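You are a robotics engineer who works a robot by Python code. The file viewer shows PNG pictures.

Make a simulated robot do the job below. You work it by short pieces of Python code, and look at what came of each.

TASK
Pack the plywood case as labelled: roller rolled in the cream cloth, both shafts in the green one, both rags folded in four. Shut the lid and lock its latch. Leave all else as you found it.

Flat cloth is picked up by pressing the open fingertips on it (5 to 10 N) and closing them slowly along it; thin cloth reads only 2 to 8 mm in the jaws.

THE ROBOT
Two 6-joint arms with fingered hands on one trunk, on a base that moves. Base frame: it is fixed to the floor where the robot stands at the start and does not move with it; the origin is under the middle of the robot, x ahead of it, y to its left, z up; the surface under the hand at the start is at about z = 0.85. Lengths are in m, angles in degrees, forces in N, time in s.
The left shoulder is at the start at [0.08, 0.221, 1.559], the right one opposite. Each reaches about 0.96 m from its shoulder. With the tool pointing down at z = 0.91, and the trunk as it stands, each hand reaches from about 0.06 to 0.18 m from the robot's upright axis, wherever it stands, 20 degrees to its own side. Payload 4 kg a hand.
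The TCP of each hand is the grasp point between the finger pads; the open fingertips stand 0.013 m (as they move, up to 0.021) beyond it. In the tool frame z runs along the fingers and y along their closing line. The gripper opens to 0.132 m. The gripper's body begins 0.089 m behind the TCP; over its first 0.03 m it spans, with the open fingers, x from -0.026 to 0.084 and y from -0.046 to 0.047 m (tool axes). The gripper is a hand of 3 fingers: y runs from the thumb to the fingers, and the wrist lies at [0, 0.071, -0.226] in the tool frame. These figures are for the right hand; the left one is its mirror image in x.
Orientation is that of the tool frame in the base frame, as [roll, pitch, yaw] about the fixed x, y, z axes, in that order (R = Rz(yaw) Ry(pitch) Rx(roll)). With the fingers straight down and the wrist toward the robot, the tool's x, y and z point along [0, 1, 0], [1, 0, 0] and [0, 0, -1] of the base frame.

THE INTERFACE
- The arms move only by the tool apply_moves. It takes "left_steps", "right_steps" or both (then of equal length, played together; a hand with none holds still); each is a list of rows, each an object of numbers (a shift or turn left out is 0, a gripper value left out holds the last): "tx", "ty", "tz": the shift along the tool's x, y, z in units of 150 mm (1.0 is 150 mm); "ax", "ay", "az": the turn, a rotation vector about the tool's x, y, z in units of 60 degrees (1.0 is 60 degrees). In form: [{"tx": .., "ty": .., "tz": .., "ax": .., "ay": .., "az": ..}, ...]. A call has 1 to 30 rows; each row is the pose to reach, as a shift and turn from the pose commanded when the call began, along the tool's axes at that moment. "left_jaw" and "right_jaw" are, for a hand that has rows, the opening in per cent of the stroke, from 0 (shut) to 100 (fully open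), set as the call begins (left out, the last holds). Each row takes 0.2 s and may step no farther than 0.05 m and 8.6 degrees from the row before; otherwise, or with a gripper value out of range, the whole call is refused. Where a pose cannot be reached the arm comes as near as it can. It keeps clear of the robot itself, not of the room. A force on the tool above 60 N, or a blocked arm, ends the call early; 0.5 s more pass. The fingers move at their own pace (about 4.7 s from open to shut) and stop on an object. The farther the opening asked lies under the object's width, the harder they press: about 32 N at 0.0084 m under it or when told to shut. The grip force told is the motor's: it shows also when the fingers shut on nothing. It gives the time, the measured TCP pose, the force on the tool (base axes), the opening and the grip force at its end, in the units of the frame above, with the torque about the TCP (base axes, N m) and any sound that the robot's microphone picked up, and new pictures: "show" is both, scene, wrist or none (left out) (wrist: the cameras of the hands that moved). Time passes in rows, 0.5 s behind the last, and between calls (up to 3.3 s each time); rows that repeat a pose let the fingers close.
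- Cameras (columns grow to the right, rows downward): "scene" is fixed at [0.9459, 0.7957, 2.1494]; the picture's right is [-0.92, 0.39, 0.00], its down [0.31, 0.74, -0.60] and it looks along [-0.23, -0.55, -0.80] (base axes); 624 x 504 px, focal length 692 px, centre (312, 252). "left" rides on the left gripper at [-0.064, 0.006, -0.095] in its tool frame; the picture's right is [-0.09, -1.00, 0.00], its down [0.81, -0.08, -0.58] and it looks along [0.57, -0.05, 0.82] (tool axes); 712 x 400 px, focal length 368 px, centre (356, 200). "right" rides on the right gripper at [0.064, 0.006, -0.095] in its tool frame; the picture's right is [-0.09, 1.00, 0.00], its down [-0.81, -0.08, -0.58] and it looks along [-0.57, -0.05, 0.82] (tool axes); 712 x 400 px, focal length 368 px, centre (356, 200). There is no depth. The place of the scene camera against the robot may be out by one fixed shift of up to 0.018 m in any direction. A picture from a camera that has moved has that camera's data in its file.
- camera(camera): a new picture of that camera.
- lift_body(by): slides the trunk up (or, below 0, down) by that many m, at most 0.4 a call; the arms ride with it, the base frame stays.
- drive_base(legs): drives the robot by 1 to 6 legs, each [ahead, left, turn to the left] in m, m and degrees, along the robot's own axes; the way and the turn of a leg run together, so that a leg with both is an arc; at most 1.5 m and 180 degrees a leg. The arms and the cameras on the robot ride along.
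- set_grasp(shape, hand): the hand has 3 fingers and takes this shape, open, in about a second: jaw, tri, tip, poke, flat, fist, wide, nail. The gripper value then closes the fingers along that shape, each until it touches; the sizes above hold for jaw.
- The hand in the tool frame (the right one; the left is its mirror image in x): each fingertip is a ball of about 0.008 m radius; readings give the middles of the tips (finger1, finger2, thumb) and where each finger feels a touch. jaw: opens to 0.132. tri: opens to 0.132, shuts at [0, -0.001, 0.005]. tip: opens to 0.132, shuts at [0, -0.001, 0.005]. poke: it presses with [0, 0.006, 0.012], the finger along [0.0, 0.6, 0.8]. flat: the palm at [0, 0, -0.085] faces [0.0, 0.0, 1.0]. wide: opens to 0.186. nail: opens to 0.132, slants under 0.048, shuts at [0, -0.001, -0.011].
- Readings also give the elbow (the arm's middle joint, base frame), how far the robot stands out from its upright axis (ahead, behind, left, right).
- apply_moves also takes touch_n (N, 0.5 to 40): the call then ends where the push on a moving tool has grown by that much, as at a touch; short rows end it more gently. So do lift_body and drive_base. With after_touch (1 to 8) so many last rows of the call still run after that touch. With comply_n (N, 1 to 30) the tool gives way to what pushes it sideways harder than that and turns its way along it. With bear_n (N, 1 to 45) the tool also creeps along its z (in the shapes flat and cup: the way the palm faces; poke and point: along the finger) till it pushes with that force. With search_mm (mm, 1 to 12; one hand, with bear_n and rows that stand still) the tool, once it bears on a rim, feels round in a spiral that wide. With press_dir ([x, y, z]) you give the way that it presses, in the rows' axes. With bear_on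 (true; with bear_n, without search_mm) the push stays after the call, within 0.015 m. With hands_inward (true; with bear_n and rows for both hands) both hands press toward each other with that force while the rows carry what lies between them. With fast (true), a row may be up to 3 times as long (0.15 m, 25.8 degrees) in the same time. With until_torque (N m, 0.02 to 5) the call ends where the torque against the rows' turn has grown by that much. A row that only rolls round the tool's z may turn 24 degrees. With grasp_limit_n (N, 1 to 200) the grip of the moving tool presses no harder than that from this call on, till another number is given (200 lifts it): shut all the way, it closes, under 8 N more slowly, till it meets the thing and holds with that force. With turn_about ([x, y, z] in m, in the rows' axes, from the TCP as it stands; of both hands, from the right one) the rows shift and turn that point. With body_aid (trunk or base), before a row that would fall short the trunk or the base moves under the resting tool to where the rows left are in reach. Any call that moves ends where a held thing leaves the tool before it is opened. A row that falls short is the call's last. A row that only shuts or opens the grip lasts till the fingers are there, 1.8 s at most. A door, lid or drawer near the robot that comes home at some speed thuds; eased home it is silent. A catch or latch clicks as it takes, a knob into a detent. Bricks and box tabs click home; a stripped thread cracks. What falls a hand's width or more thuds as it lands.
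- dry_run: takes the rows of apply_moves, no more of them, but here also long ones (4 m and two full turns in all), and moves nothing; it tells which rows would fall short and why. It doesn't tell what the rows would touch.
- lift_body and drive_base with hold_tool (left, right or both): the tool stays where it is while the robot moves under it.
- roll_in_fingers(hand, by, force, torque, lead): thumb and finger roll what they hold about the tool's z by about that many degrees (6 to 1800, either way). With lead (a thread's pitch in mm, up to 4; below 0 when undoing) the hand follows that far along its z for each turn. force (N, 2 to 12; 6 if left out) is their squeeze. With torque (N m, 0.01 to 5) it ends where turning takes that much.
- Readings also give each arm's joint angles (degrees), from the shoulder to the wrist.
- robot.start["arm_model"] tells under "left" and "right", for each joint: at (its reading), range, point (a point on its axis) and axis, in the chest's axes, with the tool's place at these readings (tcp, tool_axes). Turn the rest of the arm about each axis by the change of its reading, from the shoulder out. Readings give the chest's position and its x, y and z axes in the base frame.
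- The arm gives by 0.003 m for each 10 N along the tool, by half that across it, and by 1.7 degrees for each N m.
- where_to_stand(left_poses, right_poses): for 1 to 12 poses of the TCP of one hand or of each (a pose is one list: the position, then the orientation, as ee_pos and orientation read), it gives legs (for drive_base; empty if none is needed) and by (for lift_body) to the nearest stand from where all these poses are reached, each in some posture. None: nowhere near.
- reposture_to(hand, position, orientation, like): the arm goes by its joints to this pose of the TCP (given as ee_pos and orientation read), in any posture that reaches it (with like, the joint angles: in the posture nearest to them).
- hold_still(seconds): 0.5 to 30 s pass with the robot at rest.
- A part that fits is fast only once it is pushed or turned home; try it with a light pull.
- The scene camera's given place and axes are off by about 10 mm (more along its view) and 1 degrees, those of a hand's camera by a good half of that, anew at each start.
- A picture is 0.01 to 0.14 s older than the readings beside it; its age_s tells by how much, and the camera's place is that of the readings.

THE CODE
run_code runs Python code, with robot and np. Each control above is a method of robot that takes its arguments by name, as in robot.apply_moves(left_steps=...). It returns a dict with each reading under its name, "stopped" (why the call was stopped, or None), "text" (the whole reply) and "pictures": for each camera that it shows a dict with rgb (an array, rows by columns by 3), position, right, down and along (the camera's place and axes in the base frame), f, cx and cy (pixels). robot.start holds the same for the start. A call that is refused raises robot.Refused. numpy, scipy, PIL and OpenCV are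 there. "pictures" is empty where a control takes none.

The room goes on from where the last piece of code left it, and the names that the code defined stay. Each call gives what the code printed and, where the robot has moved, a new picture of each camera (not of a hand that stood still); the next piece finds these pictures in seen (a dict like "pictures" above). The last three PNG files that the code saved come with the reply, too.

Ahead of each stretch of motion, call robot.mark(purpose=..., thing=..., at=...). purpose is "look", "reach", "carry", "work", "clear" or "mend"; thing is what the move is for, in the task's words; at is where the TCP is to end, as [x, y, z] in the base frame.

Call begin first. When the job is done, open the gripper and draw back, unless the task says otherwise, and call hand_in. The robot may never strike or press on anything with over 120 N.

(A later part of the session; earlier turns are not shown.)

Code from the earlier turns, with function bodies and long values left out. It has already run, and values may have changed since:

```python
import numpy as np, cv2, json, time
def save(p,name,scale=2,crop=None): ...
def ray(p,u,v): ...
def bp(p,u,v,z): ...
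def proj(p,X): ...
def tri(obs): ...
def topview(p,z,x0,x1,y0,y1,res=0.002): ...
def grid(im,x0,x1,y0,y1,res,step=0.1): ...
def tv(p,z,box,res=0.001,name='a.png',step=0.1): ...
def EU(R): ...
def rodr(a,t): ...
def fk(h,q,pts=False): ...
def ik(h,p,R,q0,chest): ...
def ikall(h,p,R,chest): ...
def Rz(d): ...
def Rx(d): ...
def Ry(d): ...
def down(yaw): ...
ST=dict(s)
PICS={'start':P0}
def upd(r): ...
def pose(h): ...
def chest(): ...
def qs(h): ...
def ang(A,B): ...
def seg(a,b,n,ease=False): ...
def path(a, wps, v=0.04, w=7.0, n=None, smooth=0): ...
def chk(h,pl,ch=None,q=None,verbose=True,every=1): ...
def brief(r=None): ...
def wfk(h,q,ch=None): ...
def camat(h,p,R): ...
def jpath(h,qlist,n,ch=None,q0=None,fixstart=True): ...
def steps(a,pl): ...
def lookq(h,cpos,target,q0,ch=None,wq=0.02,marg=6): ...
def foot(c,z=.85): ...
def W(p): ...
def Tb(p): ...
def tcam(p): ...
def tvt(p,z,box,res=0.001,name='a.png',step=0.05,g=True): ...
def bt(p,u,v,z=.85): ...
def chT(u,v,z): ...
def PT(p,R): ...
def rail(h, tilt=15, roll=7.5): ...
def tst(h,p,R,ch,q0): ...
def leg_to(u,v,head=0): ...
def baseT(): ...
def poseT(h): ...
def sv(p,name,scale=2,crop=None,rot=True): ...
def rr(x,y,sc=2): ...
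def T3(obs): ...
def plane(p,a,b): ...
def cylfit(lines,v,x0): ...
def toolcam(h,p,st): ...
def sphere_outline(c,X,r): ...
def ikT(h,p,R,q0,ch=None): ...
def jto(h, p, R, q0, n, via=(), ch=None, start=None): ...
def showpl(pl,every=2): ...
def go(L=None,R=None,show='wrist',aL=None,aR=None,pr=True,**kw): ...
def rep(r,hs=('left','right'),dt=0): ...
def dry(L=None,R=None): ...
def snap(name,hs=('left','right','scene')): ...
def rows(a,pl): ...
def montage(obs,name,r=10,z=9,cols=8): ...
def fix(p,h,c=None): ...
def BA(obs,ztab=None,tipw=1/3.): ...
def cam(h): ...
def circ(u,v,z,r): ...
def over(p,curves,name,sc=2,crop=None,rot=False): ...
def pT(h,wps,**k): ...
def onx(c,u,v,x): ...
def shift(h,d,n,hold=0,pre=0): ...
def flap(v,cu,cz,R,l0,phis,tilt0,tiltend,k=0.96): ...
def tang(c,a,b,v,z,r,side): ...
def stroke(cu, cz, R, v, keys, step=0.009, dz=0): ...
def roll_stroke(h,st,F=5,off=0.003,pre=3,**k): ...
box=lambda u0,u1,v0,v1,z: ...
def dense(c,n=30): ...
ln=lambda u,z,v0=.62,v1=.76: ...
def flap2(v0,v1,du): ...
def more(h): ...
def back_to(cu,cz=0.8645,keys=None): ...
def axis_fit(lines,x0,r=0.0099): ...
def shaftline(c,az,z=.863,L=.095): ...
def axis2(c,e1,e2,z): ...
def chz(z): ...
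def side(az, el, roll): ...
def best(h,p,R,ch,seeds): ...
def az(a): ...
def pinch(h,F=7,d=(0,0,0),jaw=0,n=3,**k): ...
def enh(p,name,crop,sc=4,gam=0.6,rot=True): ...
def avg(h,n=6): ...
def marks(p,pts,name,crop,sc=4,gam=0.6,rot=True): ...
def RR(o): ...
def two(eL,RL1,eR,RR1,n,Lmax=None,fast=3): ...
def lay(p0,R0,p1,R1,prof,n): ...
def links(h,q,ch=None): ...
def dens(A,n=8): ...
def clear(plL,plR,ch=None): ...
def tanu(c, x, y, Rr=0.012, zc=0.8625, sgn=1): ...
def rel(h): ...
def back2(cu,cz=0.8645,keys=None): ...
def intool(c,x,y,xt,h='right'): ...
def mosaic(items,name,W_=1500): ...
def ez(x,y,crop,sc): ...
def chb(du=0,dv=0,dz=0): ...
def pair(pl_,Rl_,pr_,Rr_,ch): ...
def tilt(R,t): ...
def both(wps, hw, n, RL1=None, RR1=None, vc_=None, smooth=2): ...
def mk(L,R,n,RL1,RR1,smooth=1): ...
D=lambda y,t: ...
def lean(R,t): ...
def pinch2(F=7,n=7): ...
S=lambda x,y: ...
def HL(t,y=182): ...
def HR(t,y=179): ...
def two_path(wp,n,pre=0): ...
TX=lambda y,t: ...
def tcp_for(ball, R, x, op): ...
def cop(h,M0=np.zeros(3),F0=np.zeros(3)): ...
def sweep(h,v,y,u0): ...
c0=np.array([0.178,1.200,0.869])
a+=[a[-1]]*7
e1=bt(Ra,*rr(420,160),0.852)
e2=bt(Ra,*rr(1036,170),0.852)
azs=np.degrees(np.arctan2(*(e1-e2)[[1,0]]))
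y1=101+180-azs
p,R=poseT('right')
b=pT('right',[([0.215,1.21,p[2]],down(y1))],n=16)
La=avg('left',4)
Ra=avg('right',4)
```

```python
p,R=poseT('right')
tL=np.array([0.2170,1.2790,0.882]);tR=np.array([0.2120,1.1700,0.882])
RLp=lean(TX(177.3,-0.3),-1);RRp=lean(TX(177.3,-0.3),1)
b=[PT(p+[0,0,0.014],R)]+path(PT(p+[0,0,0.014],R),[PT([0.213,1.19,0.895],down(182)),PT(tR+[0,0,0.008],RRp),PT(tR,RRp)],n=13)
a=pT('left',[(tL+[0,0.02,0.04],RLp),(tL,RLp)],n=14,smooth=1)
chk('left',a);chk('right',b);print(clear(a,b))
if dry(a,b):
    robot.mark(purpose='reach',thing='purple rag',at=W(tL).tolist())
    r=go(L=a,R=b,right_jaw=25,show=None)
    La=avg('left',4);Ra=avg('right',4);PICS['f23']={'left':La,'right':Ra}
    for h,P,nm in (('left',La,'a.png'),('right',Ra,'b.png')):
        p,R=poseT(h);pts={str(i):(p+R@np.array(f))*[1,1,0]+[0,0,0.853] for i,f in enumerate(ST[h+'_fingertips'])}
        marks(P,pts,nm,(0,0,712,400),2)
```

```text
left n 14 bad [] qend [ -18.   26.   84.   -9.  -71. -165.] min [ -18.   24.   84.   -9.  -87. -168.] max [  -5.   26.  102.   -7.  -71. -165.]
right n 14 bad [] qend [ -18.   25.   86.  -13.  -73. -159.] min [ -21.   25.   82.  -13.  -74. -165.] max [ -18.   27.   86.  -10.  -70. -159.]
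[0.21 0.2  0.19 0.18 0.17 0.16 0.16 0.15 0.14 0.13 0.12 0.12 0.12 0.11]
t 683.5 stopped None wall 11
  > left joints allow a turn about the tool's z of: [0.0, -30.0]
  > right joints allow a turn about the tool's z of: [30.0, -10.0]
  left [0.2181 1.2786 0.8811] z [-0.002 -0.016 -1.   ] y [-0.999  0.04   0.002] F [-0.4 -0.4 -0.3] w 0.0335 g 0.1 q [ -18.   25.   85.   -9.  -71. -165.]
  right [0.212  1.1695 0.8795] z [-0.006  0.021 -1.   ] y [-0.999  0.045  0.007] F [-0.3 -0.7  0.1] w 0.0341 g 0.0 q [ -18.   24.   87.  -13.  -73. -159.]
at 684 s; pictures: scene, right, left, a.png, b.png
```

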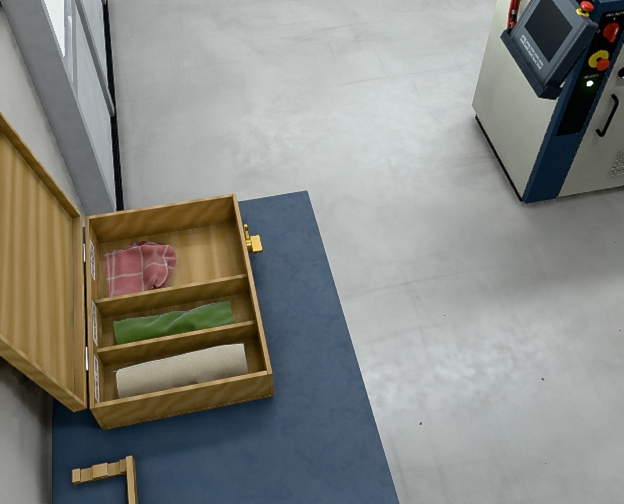

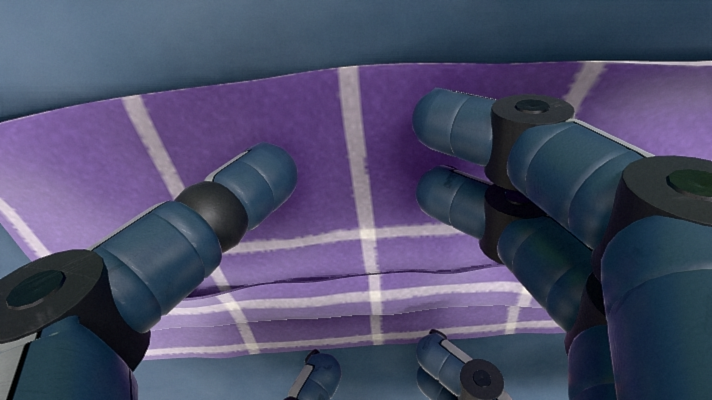

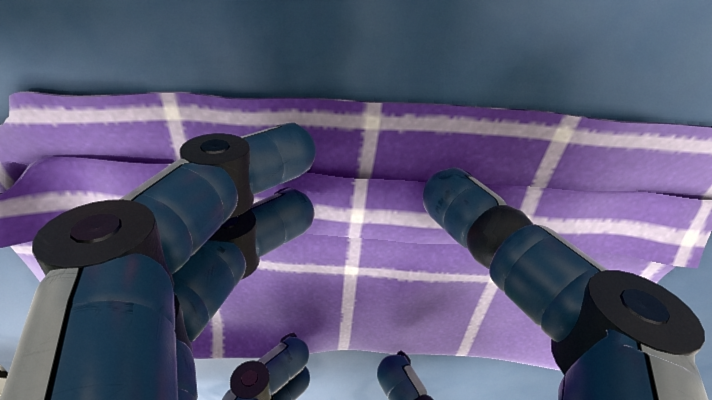

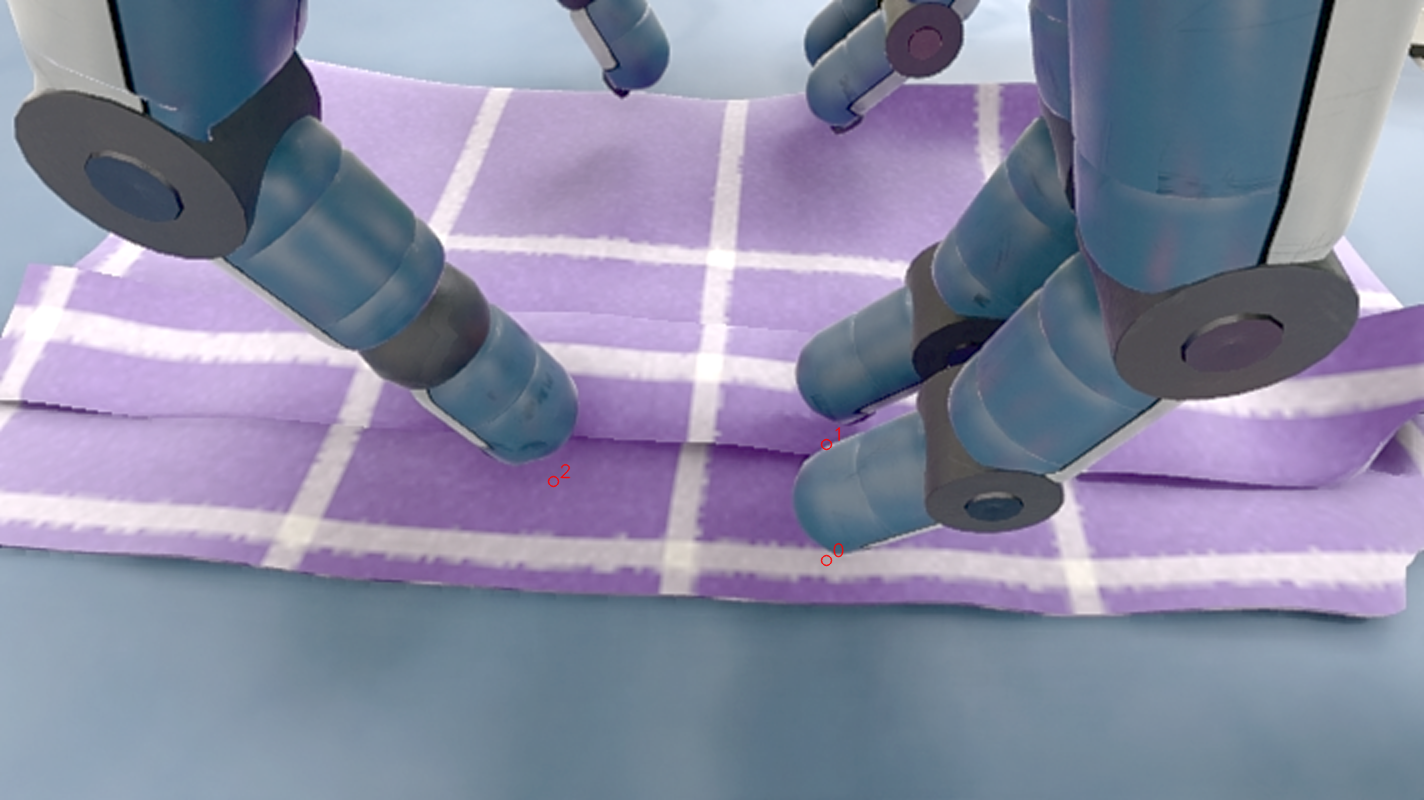

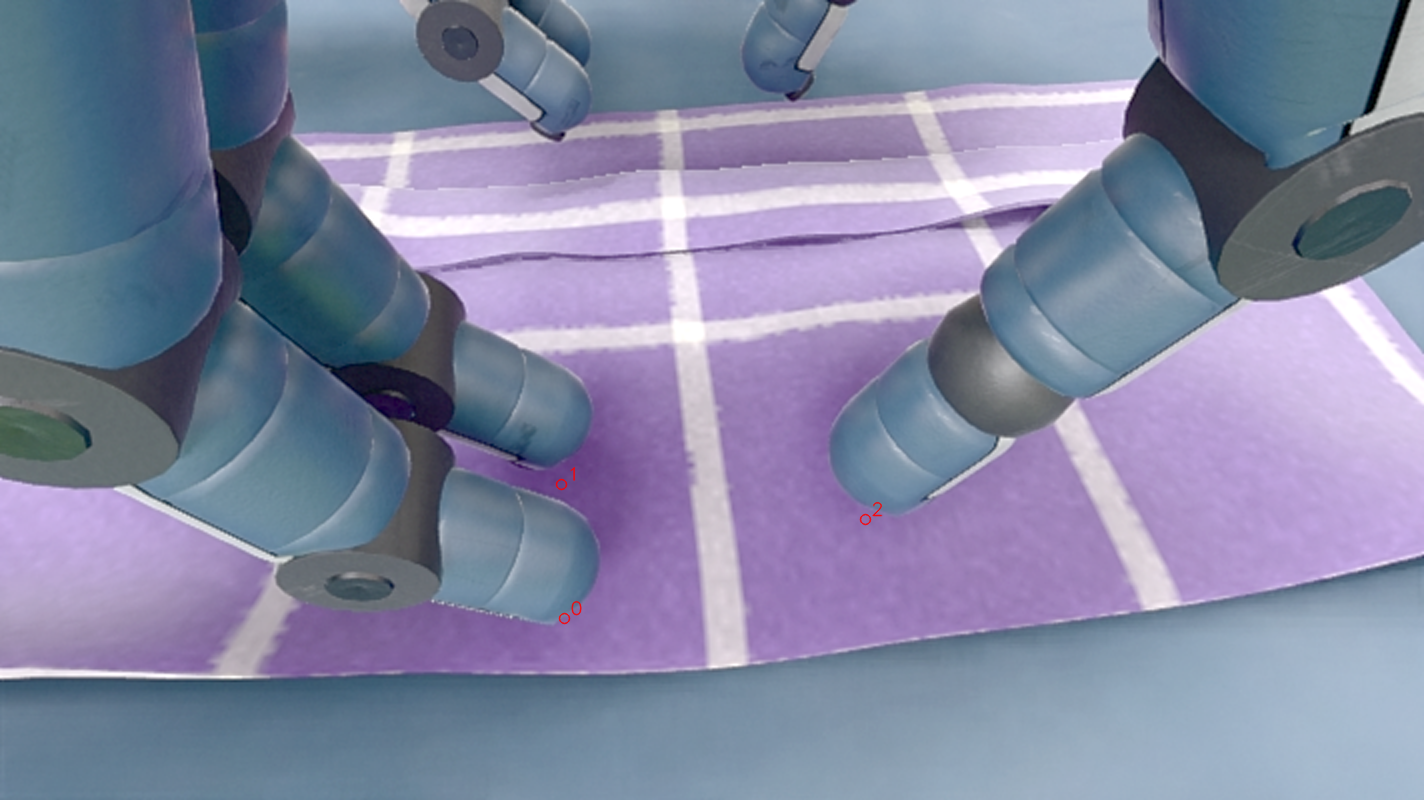

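```python
tL=np.array([0.2168,1.2855,0.867]);tR=np.array([0.2112,1.1745,0.868])
RLp=lean(TX(177.5,-0.3),0);RRp=lean(TX(177.5,-0.3),0.5)
robot.mark(purpose='reach',thing='purple rag',at=W(tL).tolist())
go(L=[PT(tL+[0,0,0.008],RLp),PT(tL,RLp)],R=[PT(tR+[0,0,0.008],RRp),PT(tR,RRp)],show=None)
Z={h:(np.array(ST[h+'_moment']),np.array(ST[h+'_ft_force'])) for h in ('left','right')}
go(L=[pose('left')]*4,R=[pose('right')]*4,bear_n=8,show=None)
for h in Z: print(h,cop(h,*Z[h]),ST[h+'_fingertips'])
La=avg('left',3);Ra=avg('right',3);mosaic([(La,(150,0,560,400),1.8),(Ra,(150,0,560,400),1.8)],'a.png')
```

```text
t 684.5 stopped None wall 3
  > left joints allow a turn about the tool's z of: [0.0, -20.0]
  > right joints allow a turn about the tool's z of: [20.0, -10.0]
  left [0.2166 1.2858 0.867 ] z [-0.007  0.002 -1.   ] y [-0.999  0.049  0.007] F [-0.4 -0.3  0.1] w 0.0335 g 0.0 q [ -18.   24.   84.  -10.  -70. -166.]
  right [0.2111 1.1743 0.868 ] z [ 0.    0.01 -1.  ] y [-0.999  0.045 -0.   ] F [ 0.  -0.6  0.1] w 0.0341 g 0.1 q [ -19.   24.   85.  -14.  -71. -158.]
t 685.9 stopped None wall 8
  > left_mean force: [-0.3, 0.36, 6.44]
  > right_mean force: [-0.98, -1.41, 6.45]
  > left joints allow a turn about the tool's z of: [0.0, -20.0]
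  > right joints allow a turn about the tool's z of: [20.0, -10.0]
  left [0.2177 1.2859 0.8655] z [ 0.002  0.002 -1.   ] y [-0.999  0.047 -0.002] F [-0.6  0.1  9.2] w 0.0338 g 0.0 q [ -18.   24.   83.  -10.  -69. -166.]
  right [0.2111 1.1746 0.865 ] z [-0.001  0.012 -1.   ] y [-0.999  0.044  0.002] F [-0.9 -2.1 10.3] w 0.0322 g 0.0 q [ -19.   24.   84.  -14.  -71. -158.]
left (array([-0.0052, -0.0103]), array([-0.4,  0.3, -9.1])) [[-0.0116, 0.0249, 0.0054], [0.0124, 0.0251, 0.0057], [-0.0005, -0.0252, 0.0038]]
right (array([-0.0053,  0.0139]), array([  1.4,   0.9, -10.2])) [[0.0119, 0.0242, 0.005], [-0.0121, 0.0251, 0.0049], [0.0002, -0.0252, 0.0044]]
at 686 s; pictures: scene, right, left, a.png
```

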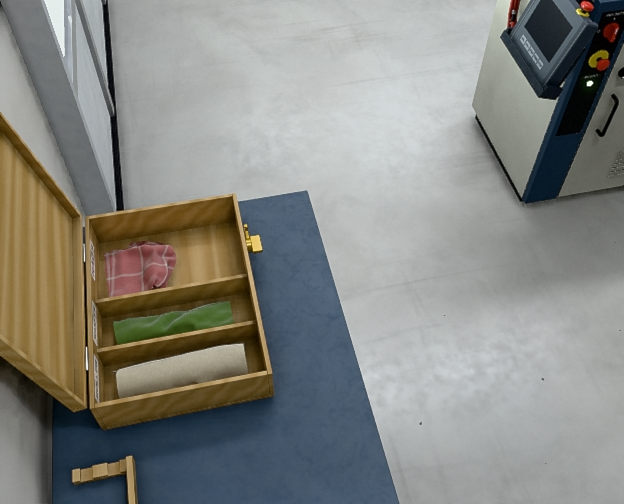

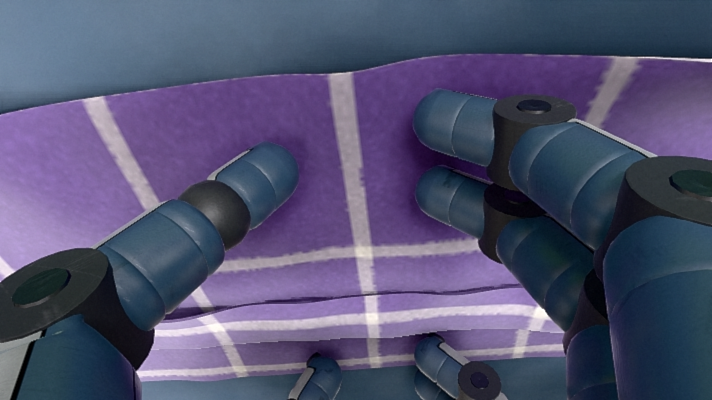

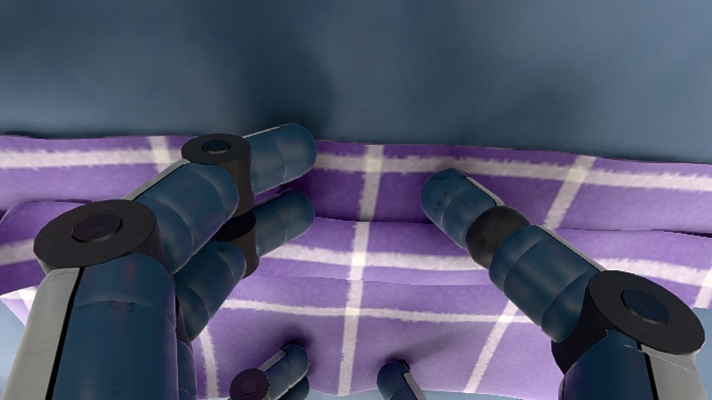

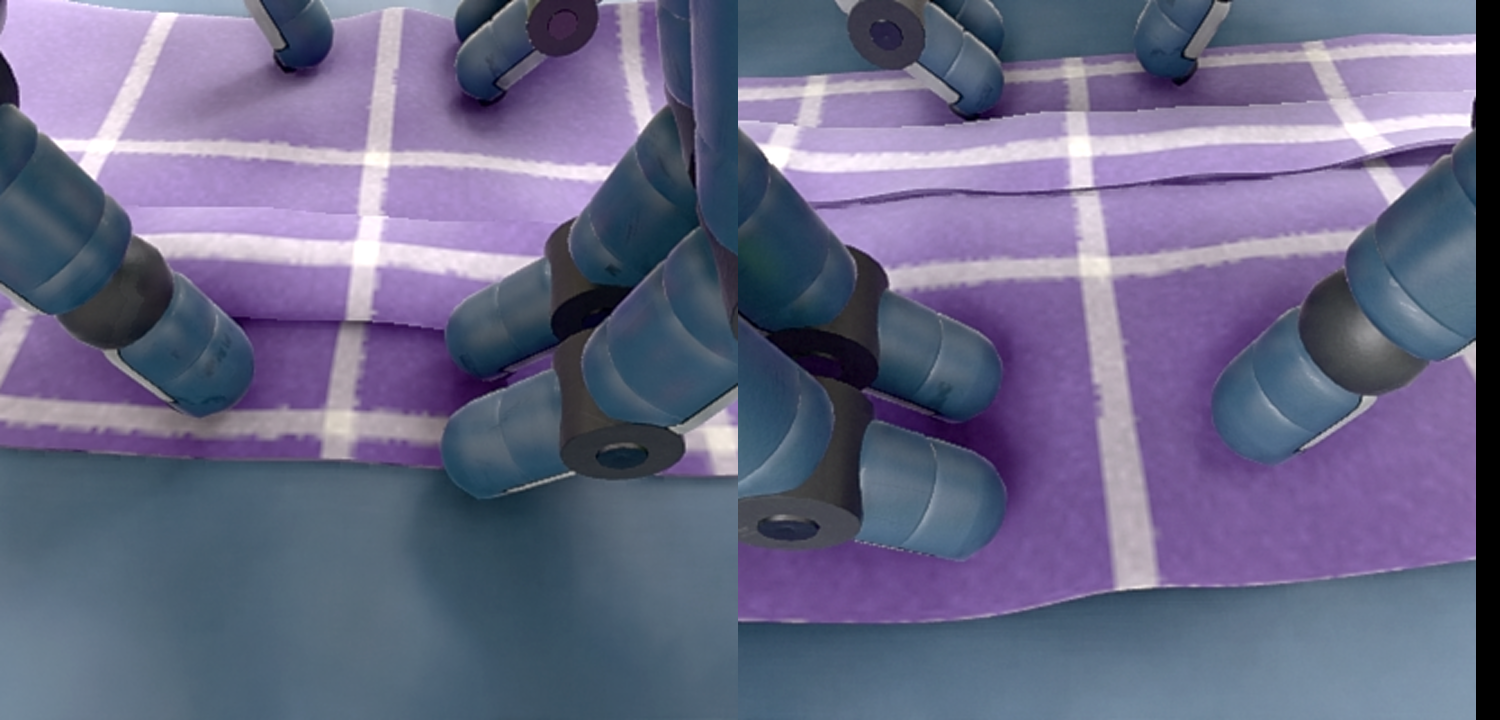

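```python
pL,RL=poseT('left');pR,RR_=poseT('right')
robot.mark(purpose='work',thing='purple rag',at=W(pL).tolist())
r=go(L=[PT(pL,RL@Rx(0.15))]*7,R=[PT(pR,RR_@Rx(-0.25))]*7,left_jaw=0,right_jaw=0,bear_n=8,show=None);print(ST['left_fingertips'],ST['right_fingertips'])
La=avg('left',3);Ra=avg('right',3);PICS['f24']={'left':La,'right':Ra};sv(La,'a.png');sv(Ra,'b.png')
```

```text
t 687.9 stopped None wall 15
  > left_mean force: [-0.5, -0.6, 7.98]
  > right_mean force: [-0.86, 0.03, 8.3]
  > left joints allow a turn about the tool's z of: [0.0, -20.0]
  > right joints allow a turn about the tool's z of: [20.0, -10.0]
  left [0.2168 1.2858 0.8662] z [-0.002  0.    -1.   ] y [-0.999  0.049  0.002] F [-1.1 -0.7  9.6] w 0.0 g 6.0 q [ -18.   24.   84.  -10.  -69. -166.]
  right [0.2108 1.1747 0.8654] z [-0.003  0.009 -1.   ] y [-0.999  0.044  0.003] F [-0.7  0.5  7. ] w 0.0 g 32.0 q [ -19.   24.   84.  -14.  -71. -158.]
[[-0.0114, 0.0022, 0.0063], [0.0121, 0.0047, 0.0065], [0.0003, -0.009, 0.0038]] [[0.0117, 0.0069, 0.0055], [-0.0122, 0.0086, 0.0044], [-0.0002, -0.0099, 0.005]]
at 688 s; pictures: scene, right, left, a.png, b.png
```

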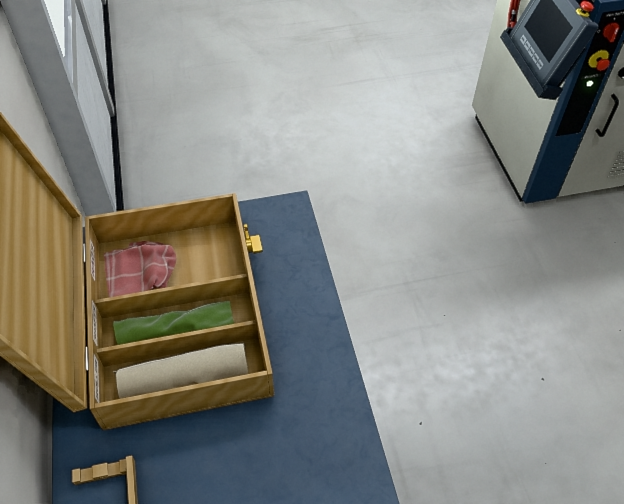

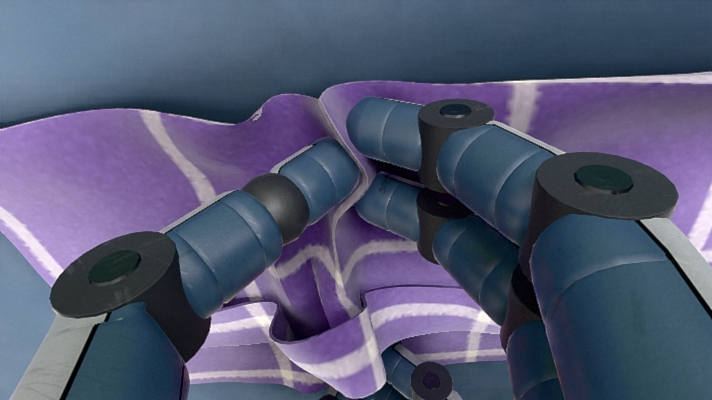

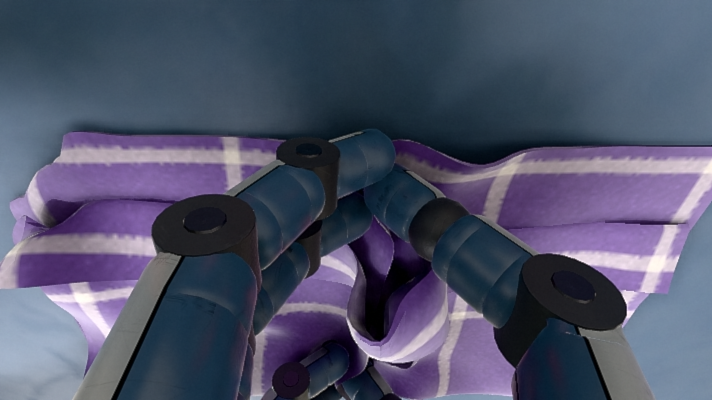

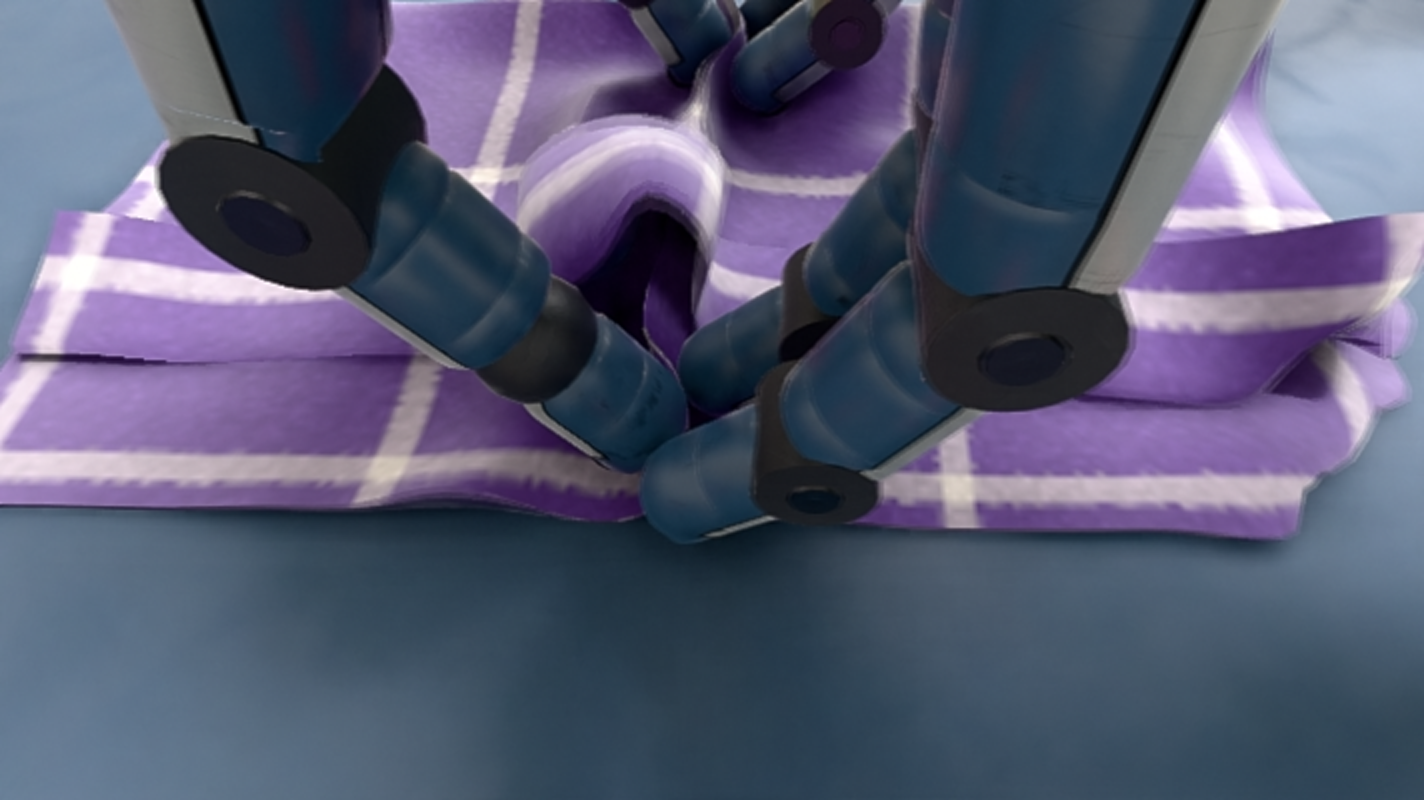

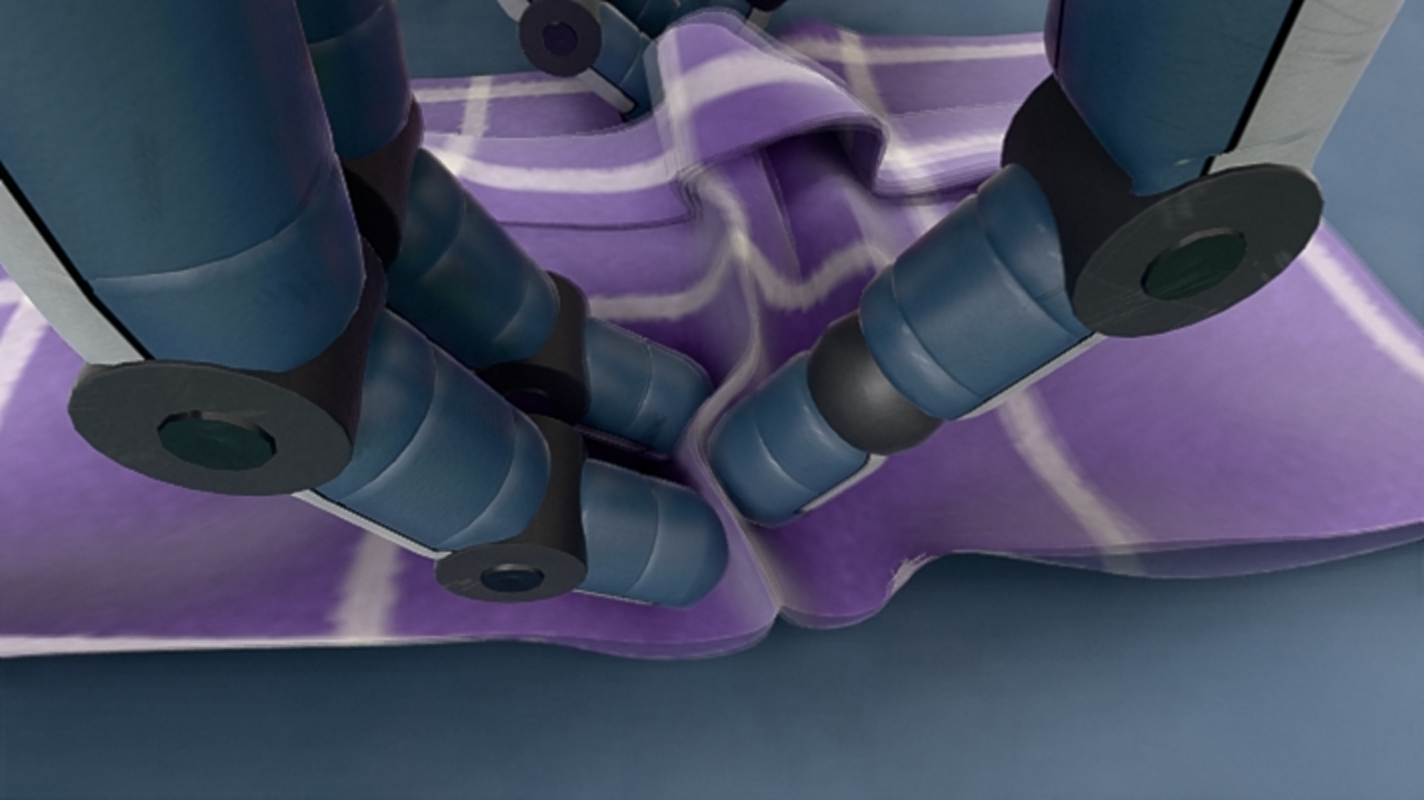

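```python
robot.mark(purpose='carry',thing='purple rag',at=W([0.217,1.286,0.93]).tolist())
r=go(L=shift('left',[0,0,0.06],6,pre=1),R=shift('right',[0,0,0.06],6,pre=1),show=None);print(ST['left_fingertips'],ST['right_fingertips'])
La=avg('left',3);Ra=avg('right',3);PICS['f25']={'left':La,'right':Ra};sv(La,'a.png');sv(Ra,'b.png')
```

```text
t 690.2 stopped None wall 17
  > left joints allow a turn about the tool's z of: [0.0, -20.0]
  > right joints allow a turn about the tool's z of: [20.0, -10.0]
  left [0.2166 1.2857 0.9217] z [-0.007  0.002 -1.   ] y [-0.999  0.047  0.007] F [-0.9 -0.2  0. ] w 0.0 g 3.2 q [ -18.   27.   90.   -9.  -78. -167.]
  right [0.2106 1.1749 0.9216] z [-0.005  0.007 -1.   ] y [-0.999  0.044  0.005] F [-0.2 -0.6 -0.4] w 0.0 g 32.3 q [ -19.   26.   91.  -14.  -79. -160.]
[[-0.0123, -0.0061, 0.0007], [0.0123, -0.0036, 0.0006], [0.0, 0.002, -0.0009]] [[0.0114, 0.0065, 0.0042], [-0.0125, 0.0049, 0.004], [-0.0002, -0.0069, 0.003]]
at 690 s; pictures: scene, right, left, a.png, b.png
```

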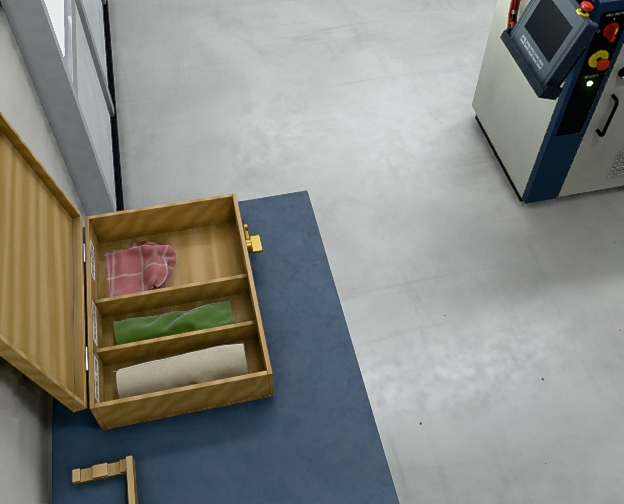

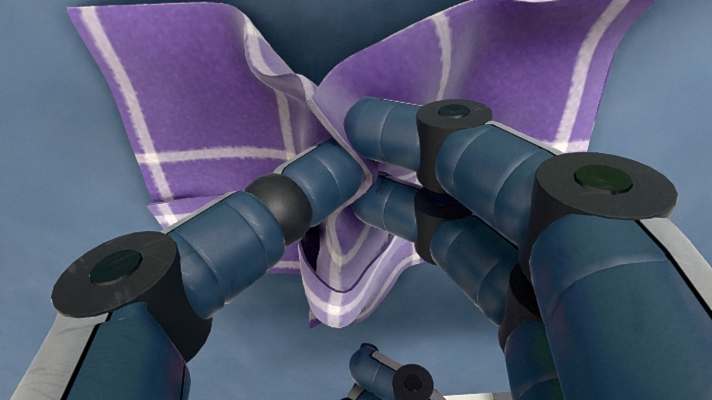

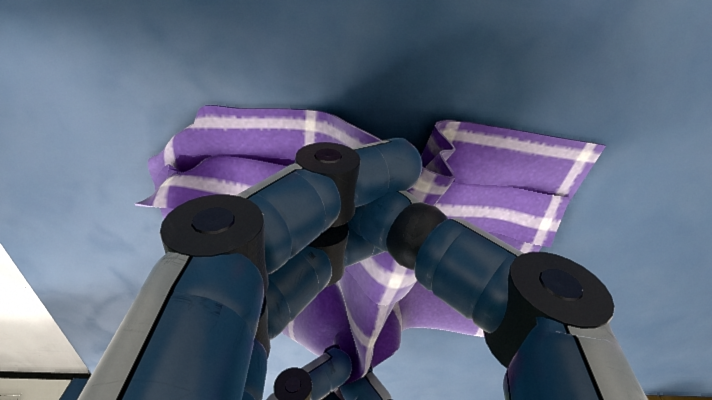

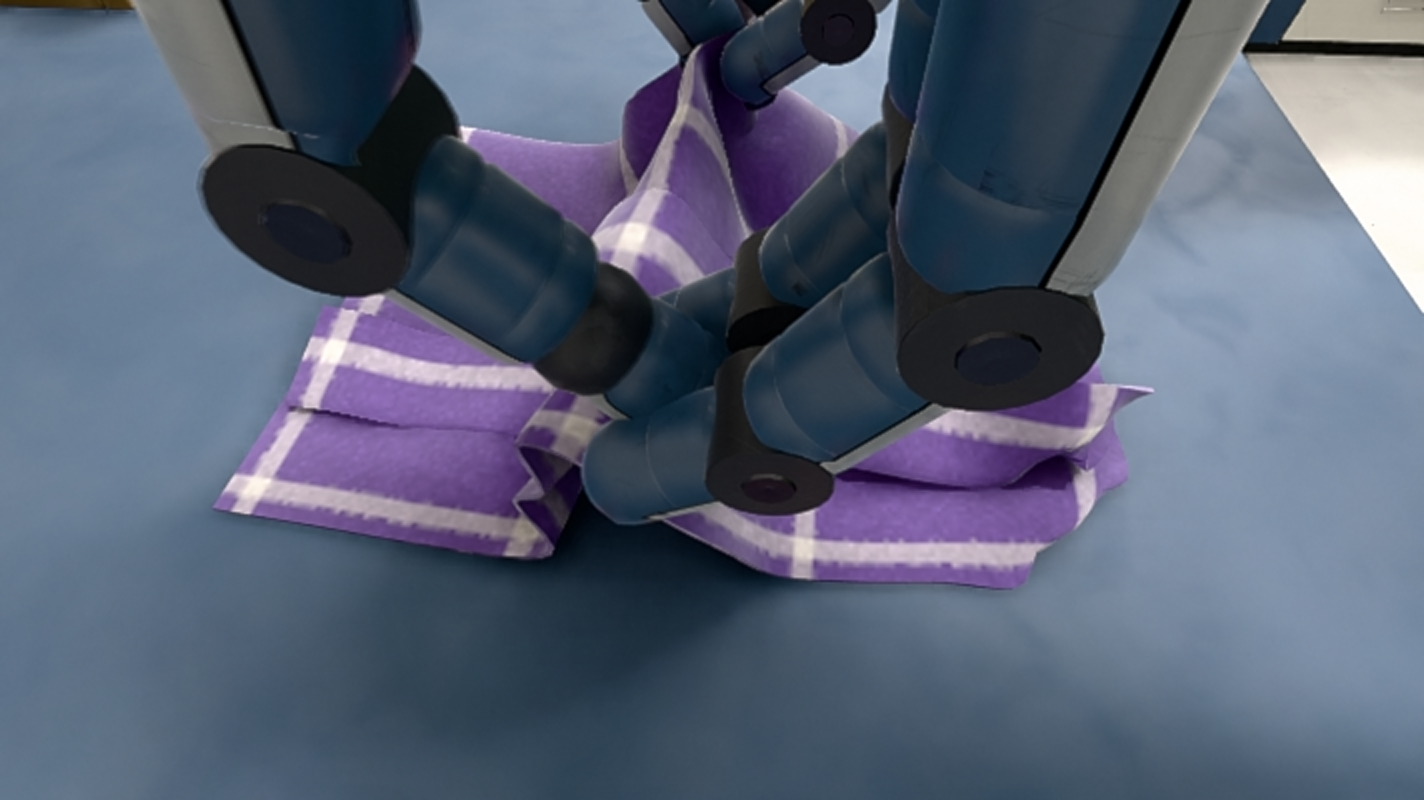

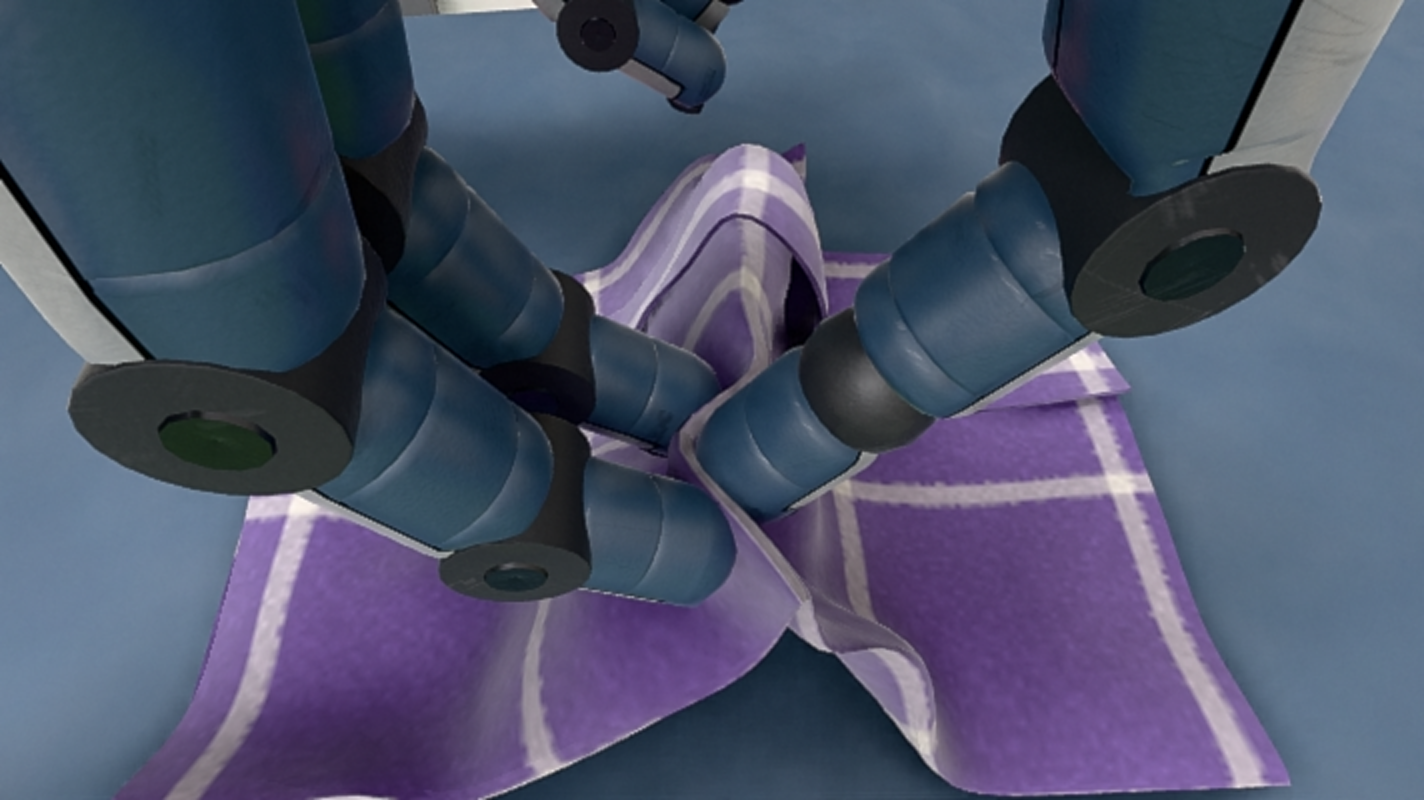

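```python
La=avg('left',6);Ra=avg('right',6);PICS['f25']={'left':La,'right':Ra};print(ST['left_finger_force'])
print('hem X',T3([(La,*rr(632,238)),(Ra,*rr(755,180))]))
print('s2 X',T3([(La,*rr(688,112)),(Ra,*rr(748,280))]))
print('tip',T3([(La,*rr(520,442)),(Ra,*rr(802,146))]))
mosaic([(La,(230,60,400,290),4),(Ra,(290,40,440,200),5)],'a.png')
```

```text
3.2
hem X (array([0.2296, 1.2411, 0.9136]), [array([-1.7, -0.4]), array([-1.6,  0.4])])
s2 X (array([0.2212, 1.2075, 0.9197]), [array([0.4, 0.1]), array([ 0.5, -0.1])])
tip (array([0.2492, 1.2775, 0.8942]), [array([-1.5, -0.4]), array([-1.1,  0.4])])
at 690 s; pictures: a.png
```

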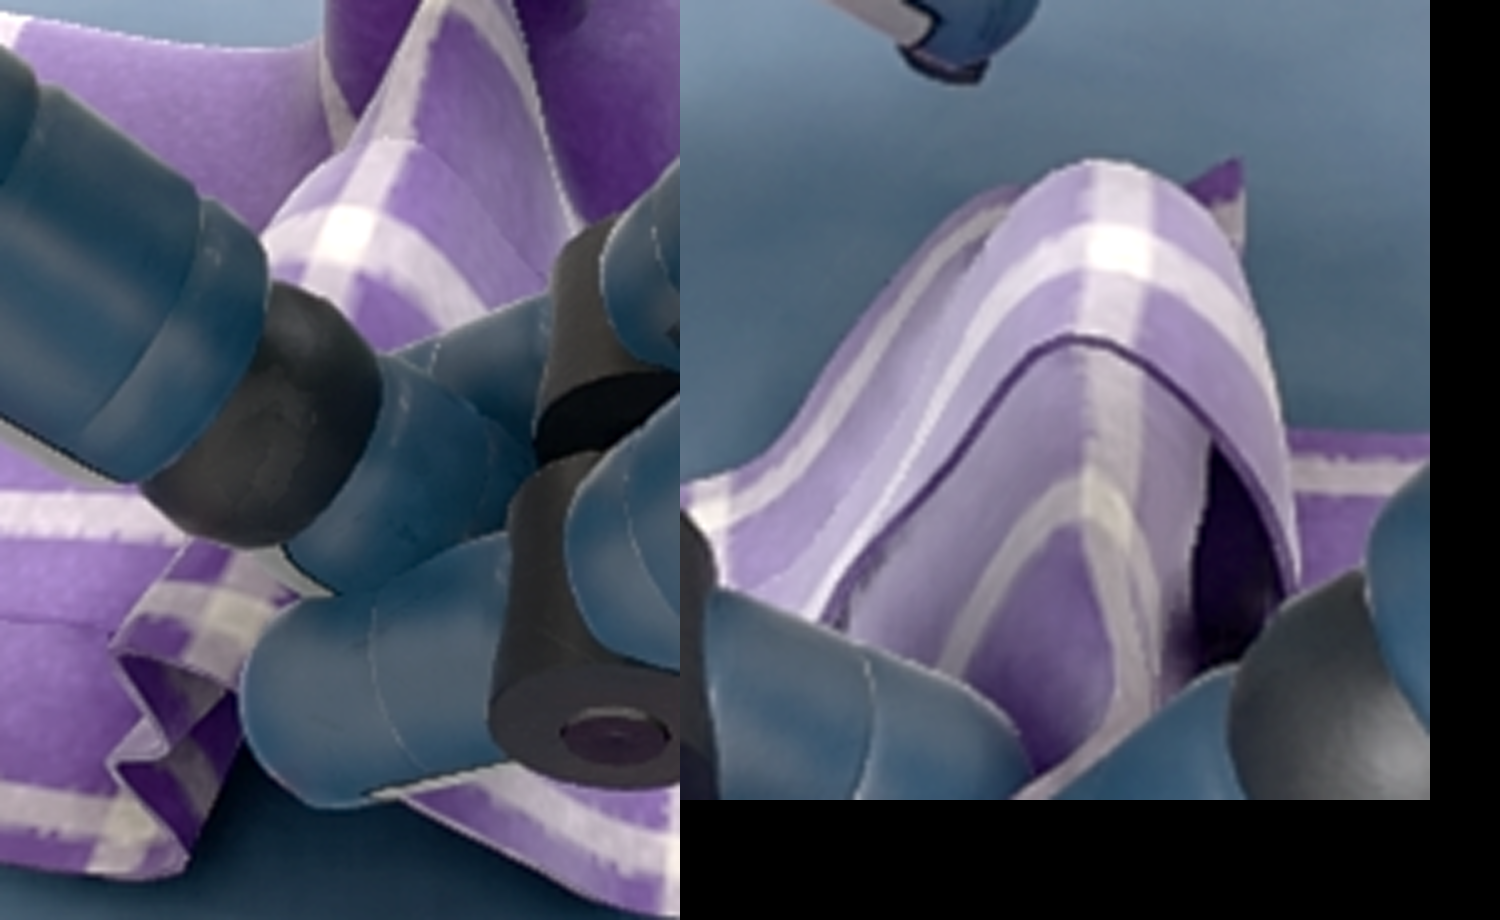

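```python
pL,RL=poseT('left');pR,RR_=poseT('right')
tL=np.array([0.237,1.263,0.893]);RLp=lean(down(173),-4);RRp=lean(down(176),3)
a=[PT(pL+[0.004,0,0.006],RL)]+path(PT(pL+[0.004,0,0.006],RL),[PT([0.232,1.275,0.930],RLp)],n=7)+path(PT([0.232,1.275,0.930],RLp),[PT([0.237,1.265,0.915],RLp),PT(tL,RLp)],n=5)
b=pT('right',[(pR,RRp)],n=5);b+=[b[-1]]*8
chk('left',a);chk('right',b);print(clear(a,b))
if dry(a,b):
    robot.mark(purpose='mend',thing='purple rag',at=W(tL).tolist())
    r=go(L=a,R=b,left_jaw=40,show=None);print(ST['left_fingertips'])
    La=avg('left',3);Ra=avg('right',3);PICS['f26']={'left':La,'right':Ra};sv(La,'a.png');sv(Ra,'b.png')
```

```text
left n 13 bad [] qend [ -17.   29.   81.   -3.  -69. -169.] min [ -17.   28.   81.   -9.  -78. -171.] max [ -16.   30.   88.   -2.  -69. -167.]
right n 13 bad [] qend [ -18.   26.   90.  -12.  -78. -158.] min [ -19.   26.   90.  -14.  -79. -159.] max [ -18.   27.   90.  -12.  -78. -158.]
[0.11 0.11 0.11 0.11 0.11 0.11 0.1  0.1  0.1  0.1  0.09 0.09 0.09]
t 693.5 stopped None wall 15
  > left joints allow a turn about the tool's z of: [0.0, -30.0]
  > right joints allow a turn about the tool's z of: [40.0, -10.0]
  left [0.2373 1.2635 0.8924] z [ 0.    -0.069 -0.998] y [-0.993  0.12  -0.009] F [-0.5 -0.6  0.6] w 0.0533 g 0.1 q [ -17.   28.   82.   -3.  -70. -169.]
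  right [0.2113 1.1743 0.9212] z [ 0.002  0.052 -0.999] y [-0.998  0.064  0.002] F [-0.3 -0.9 -0.6] w 0.0 g 32.0 q [ -18.   26.   92.  -12.  -79. -158.]
[[-0.0123, 0.0337, 0.0048], [0.0116, 0.0348, 0.0049], [0.0001, -0.0363, 0.0038]]
at 693 s; pictures: scene, left, a.png, b.png
```

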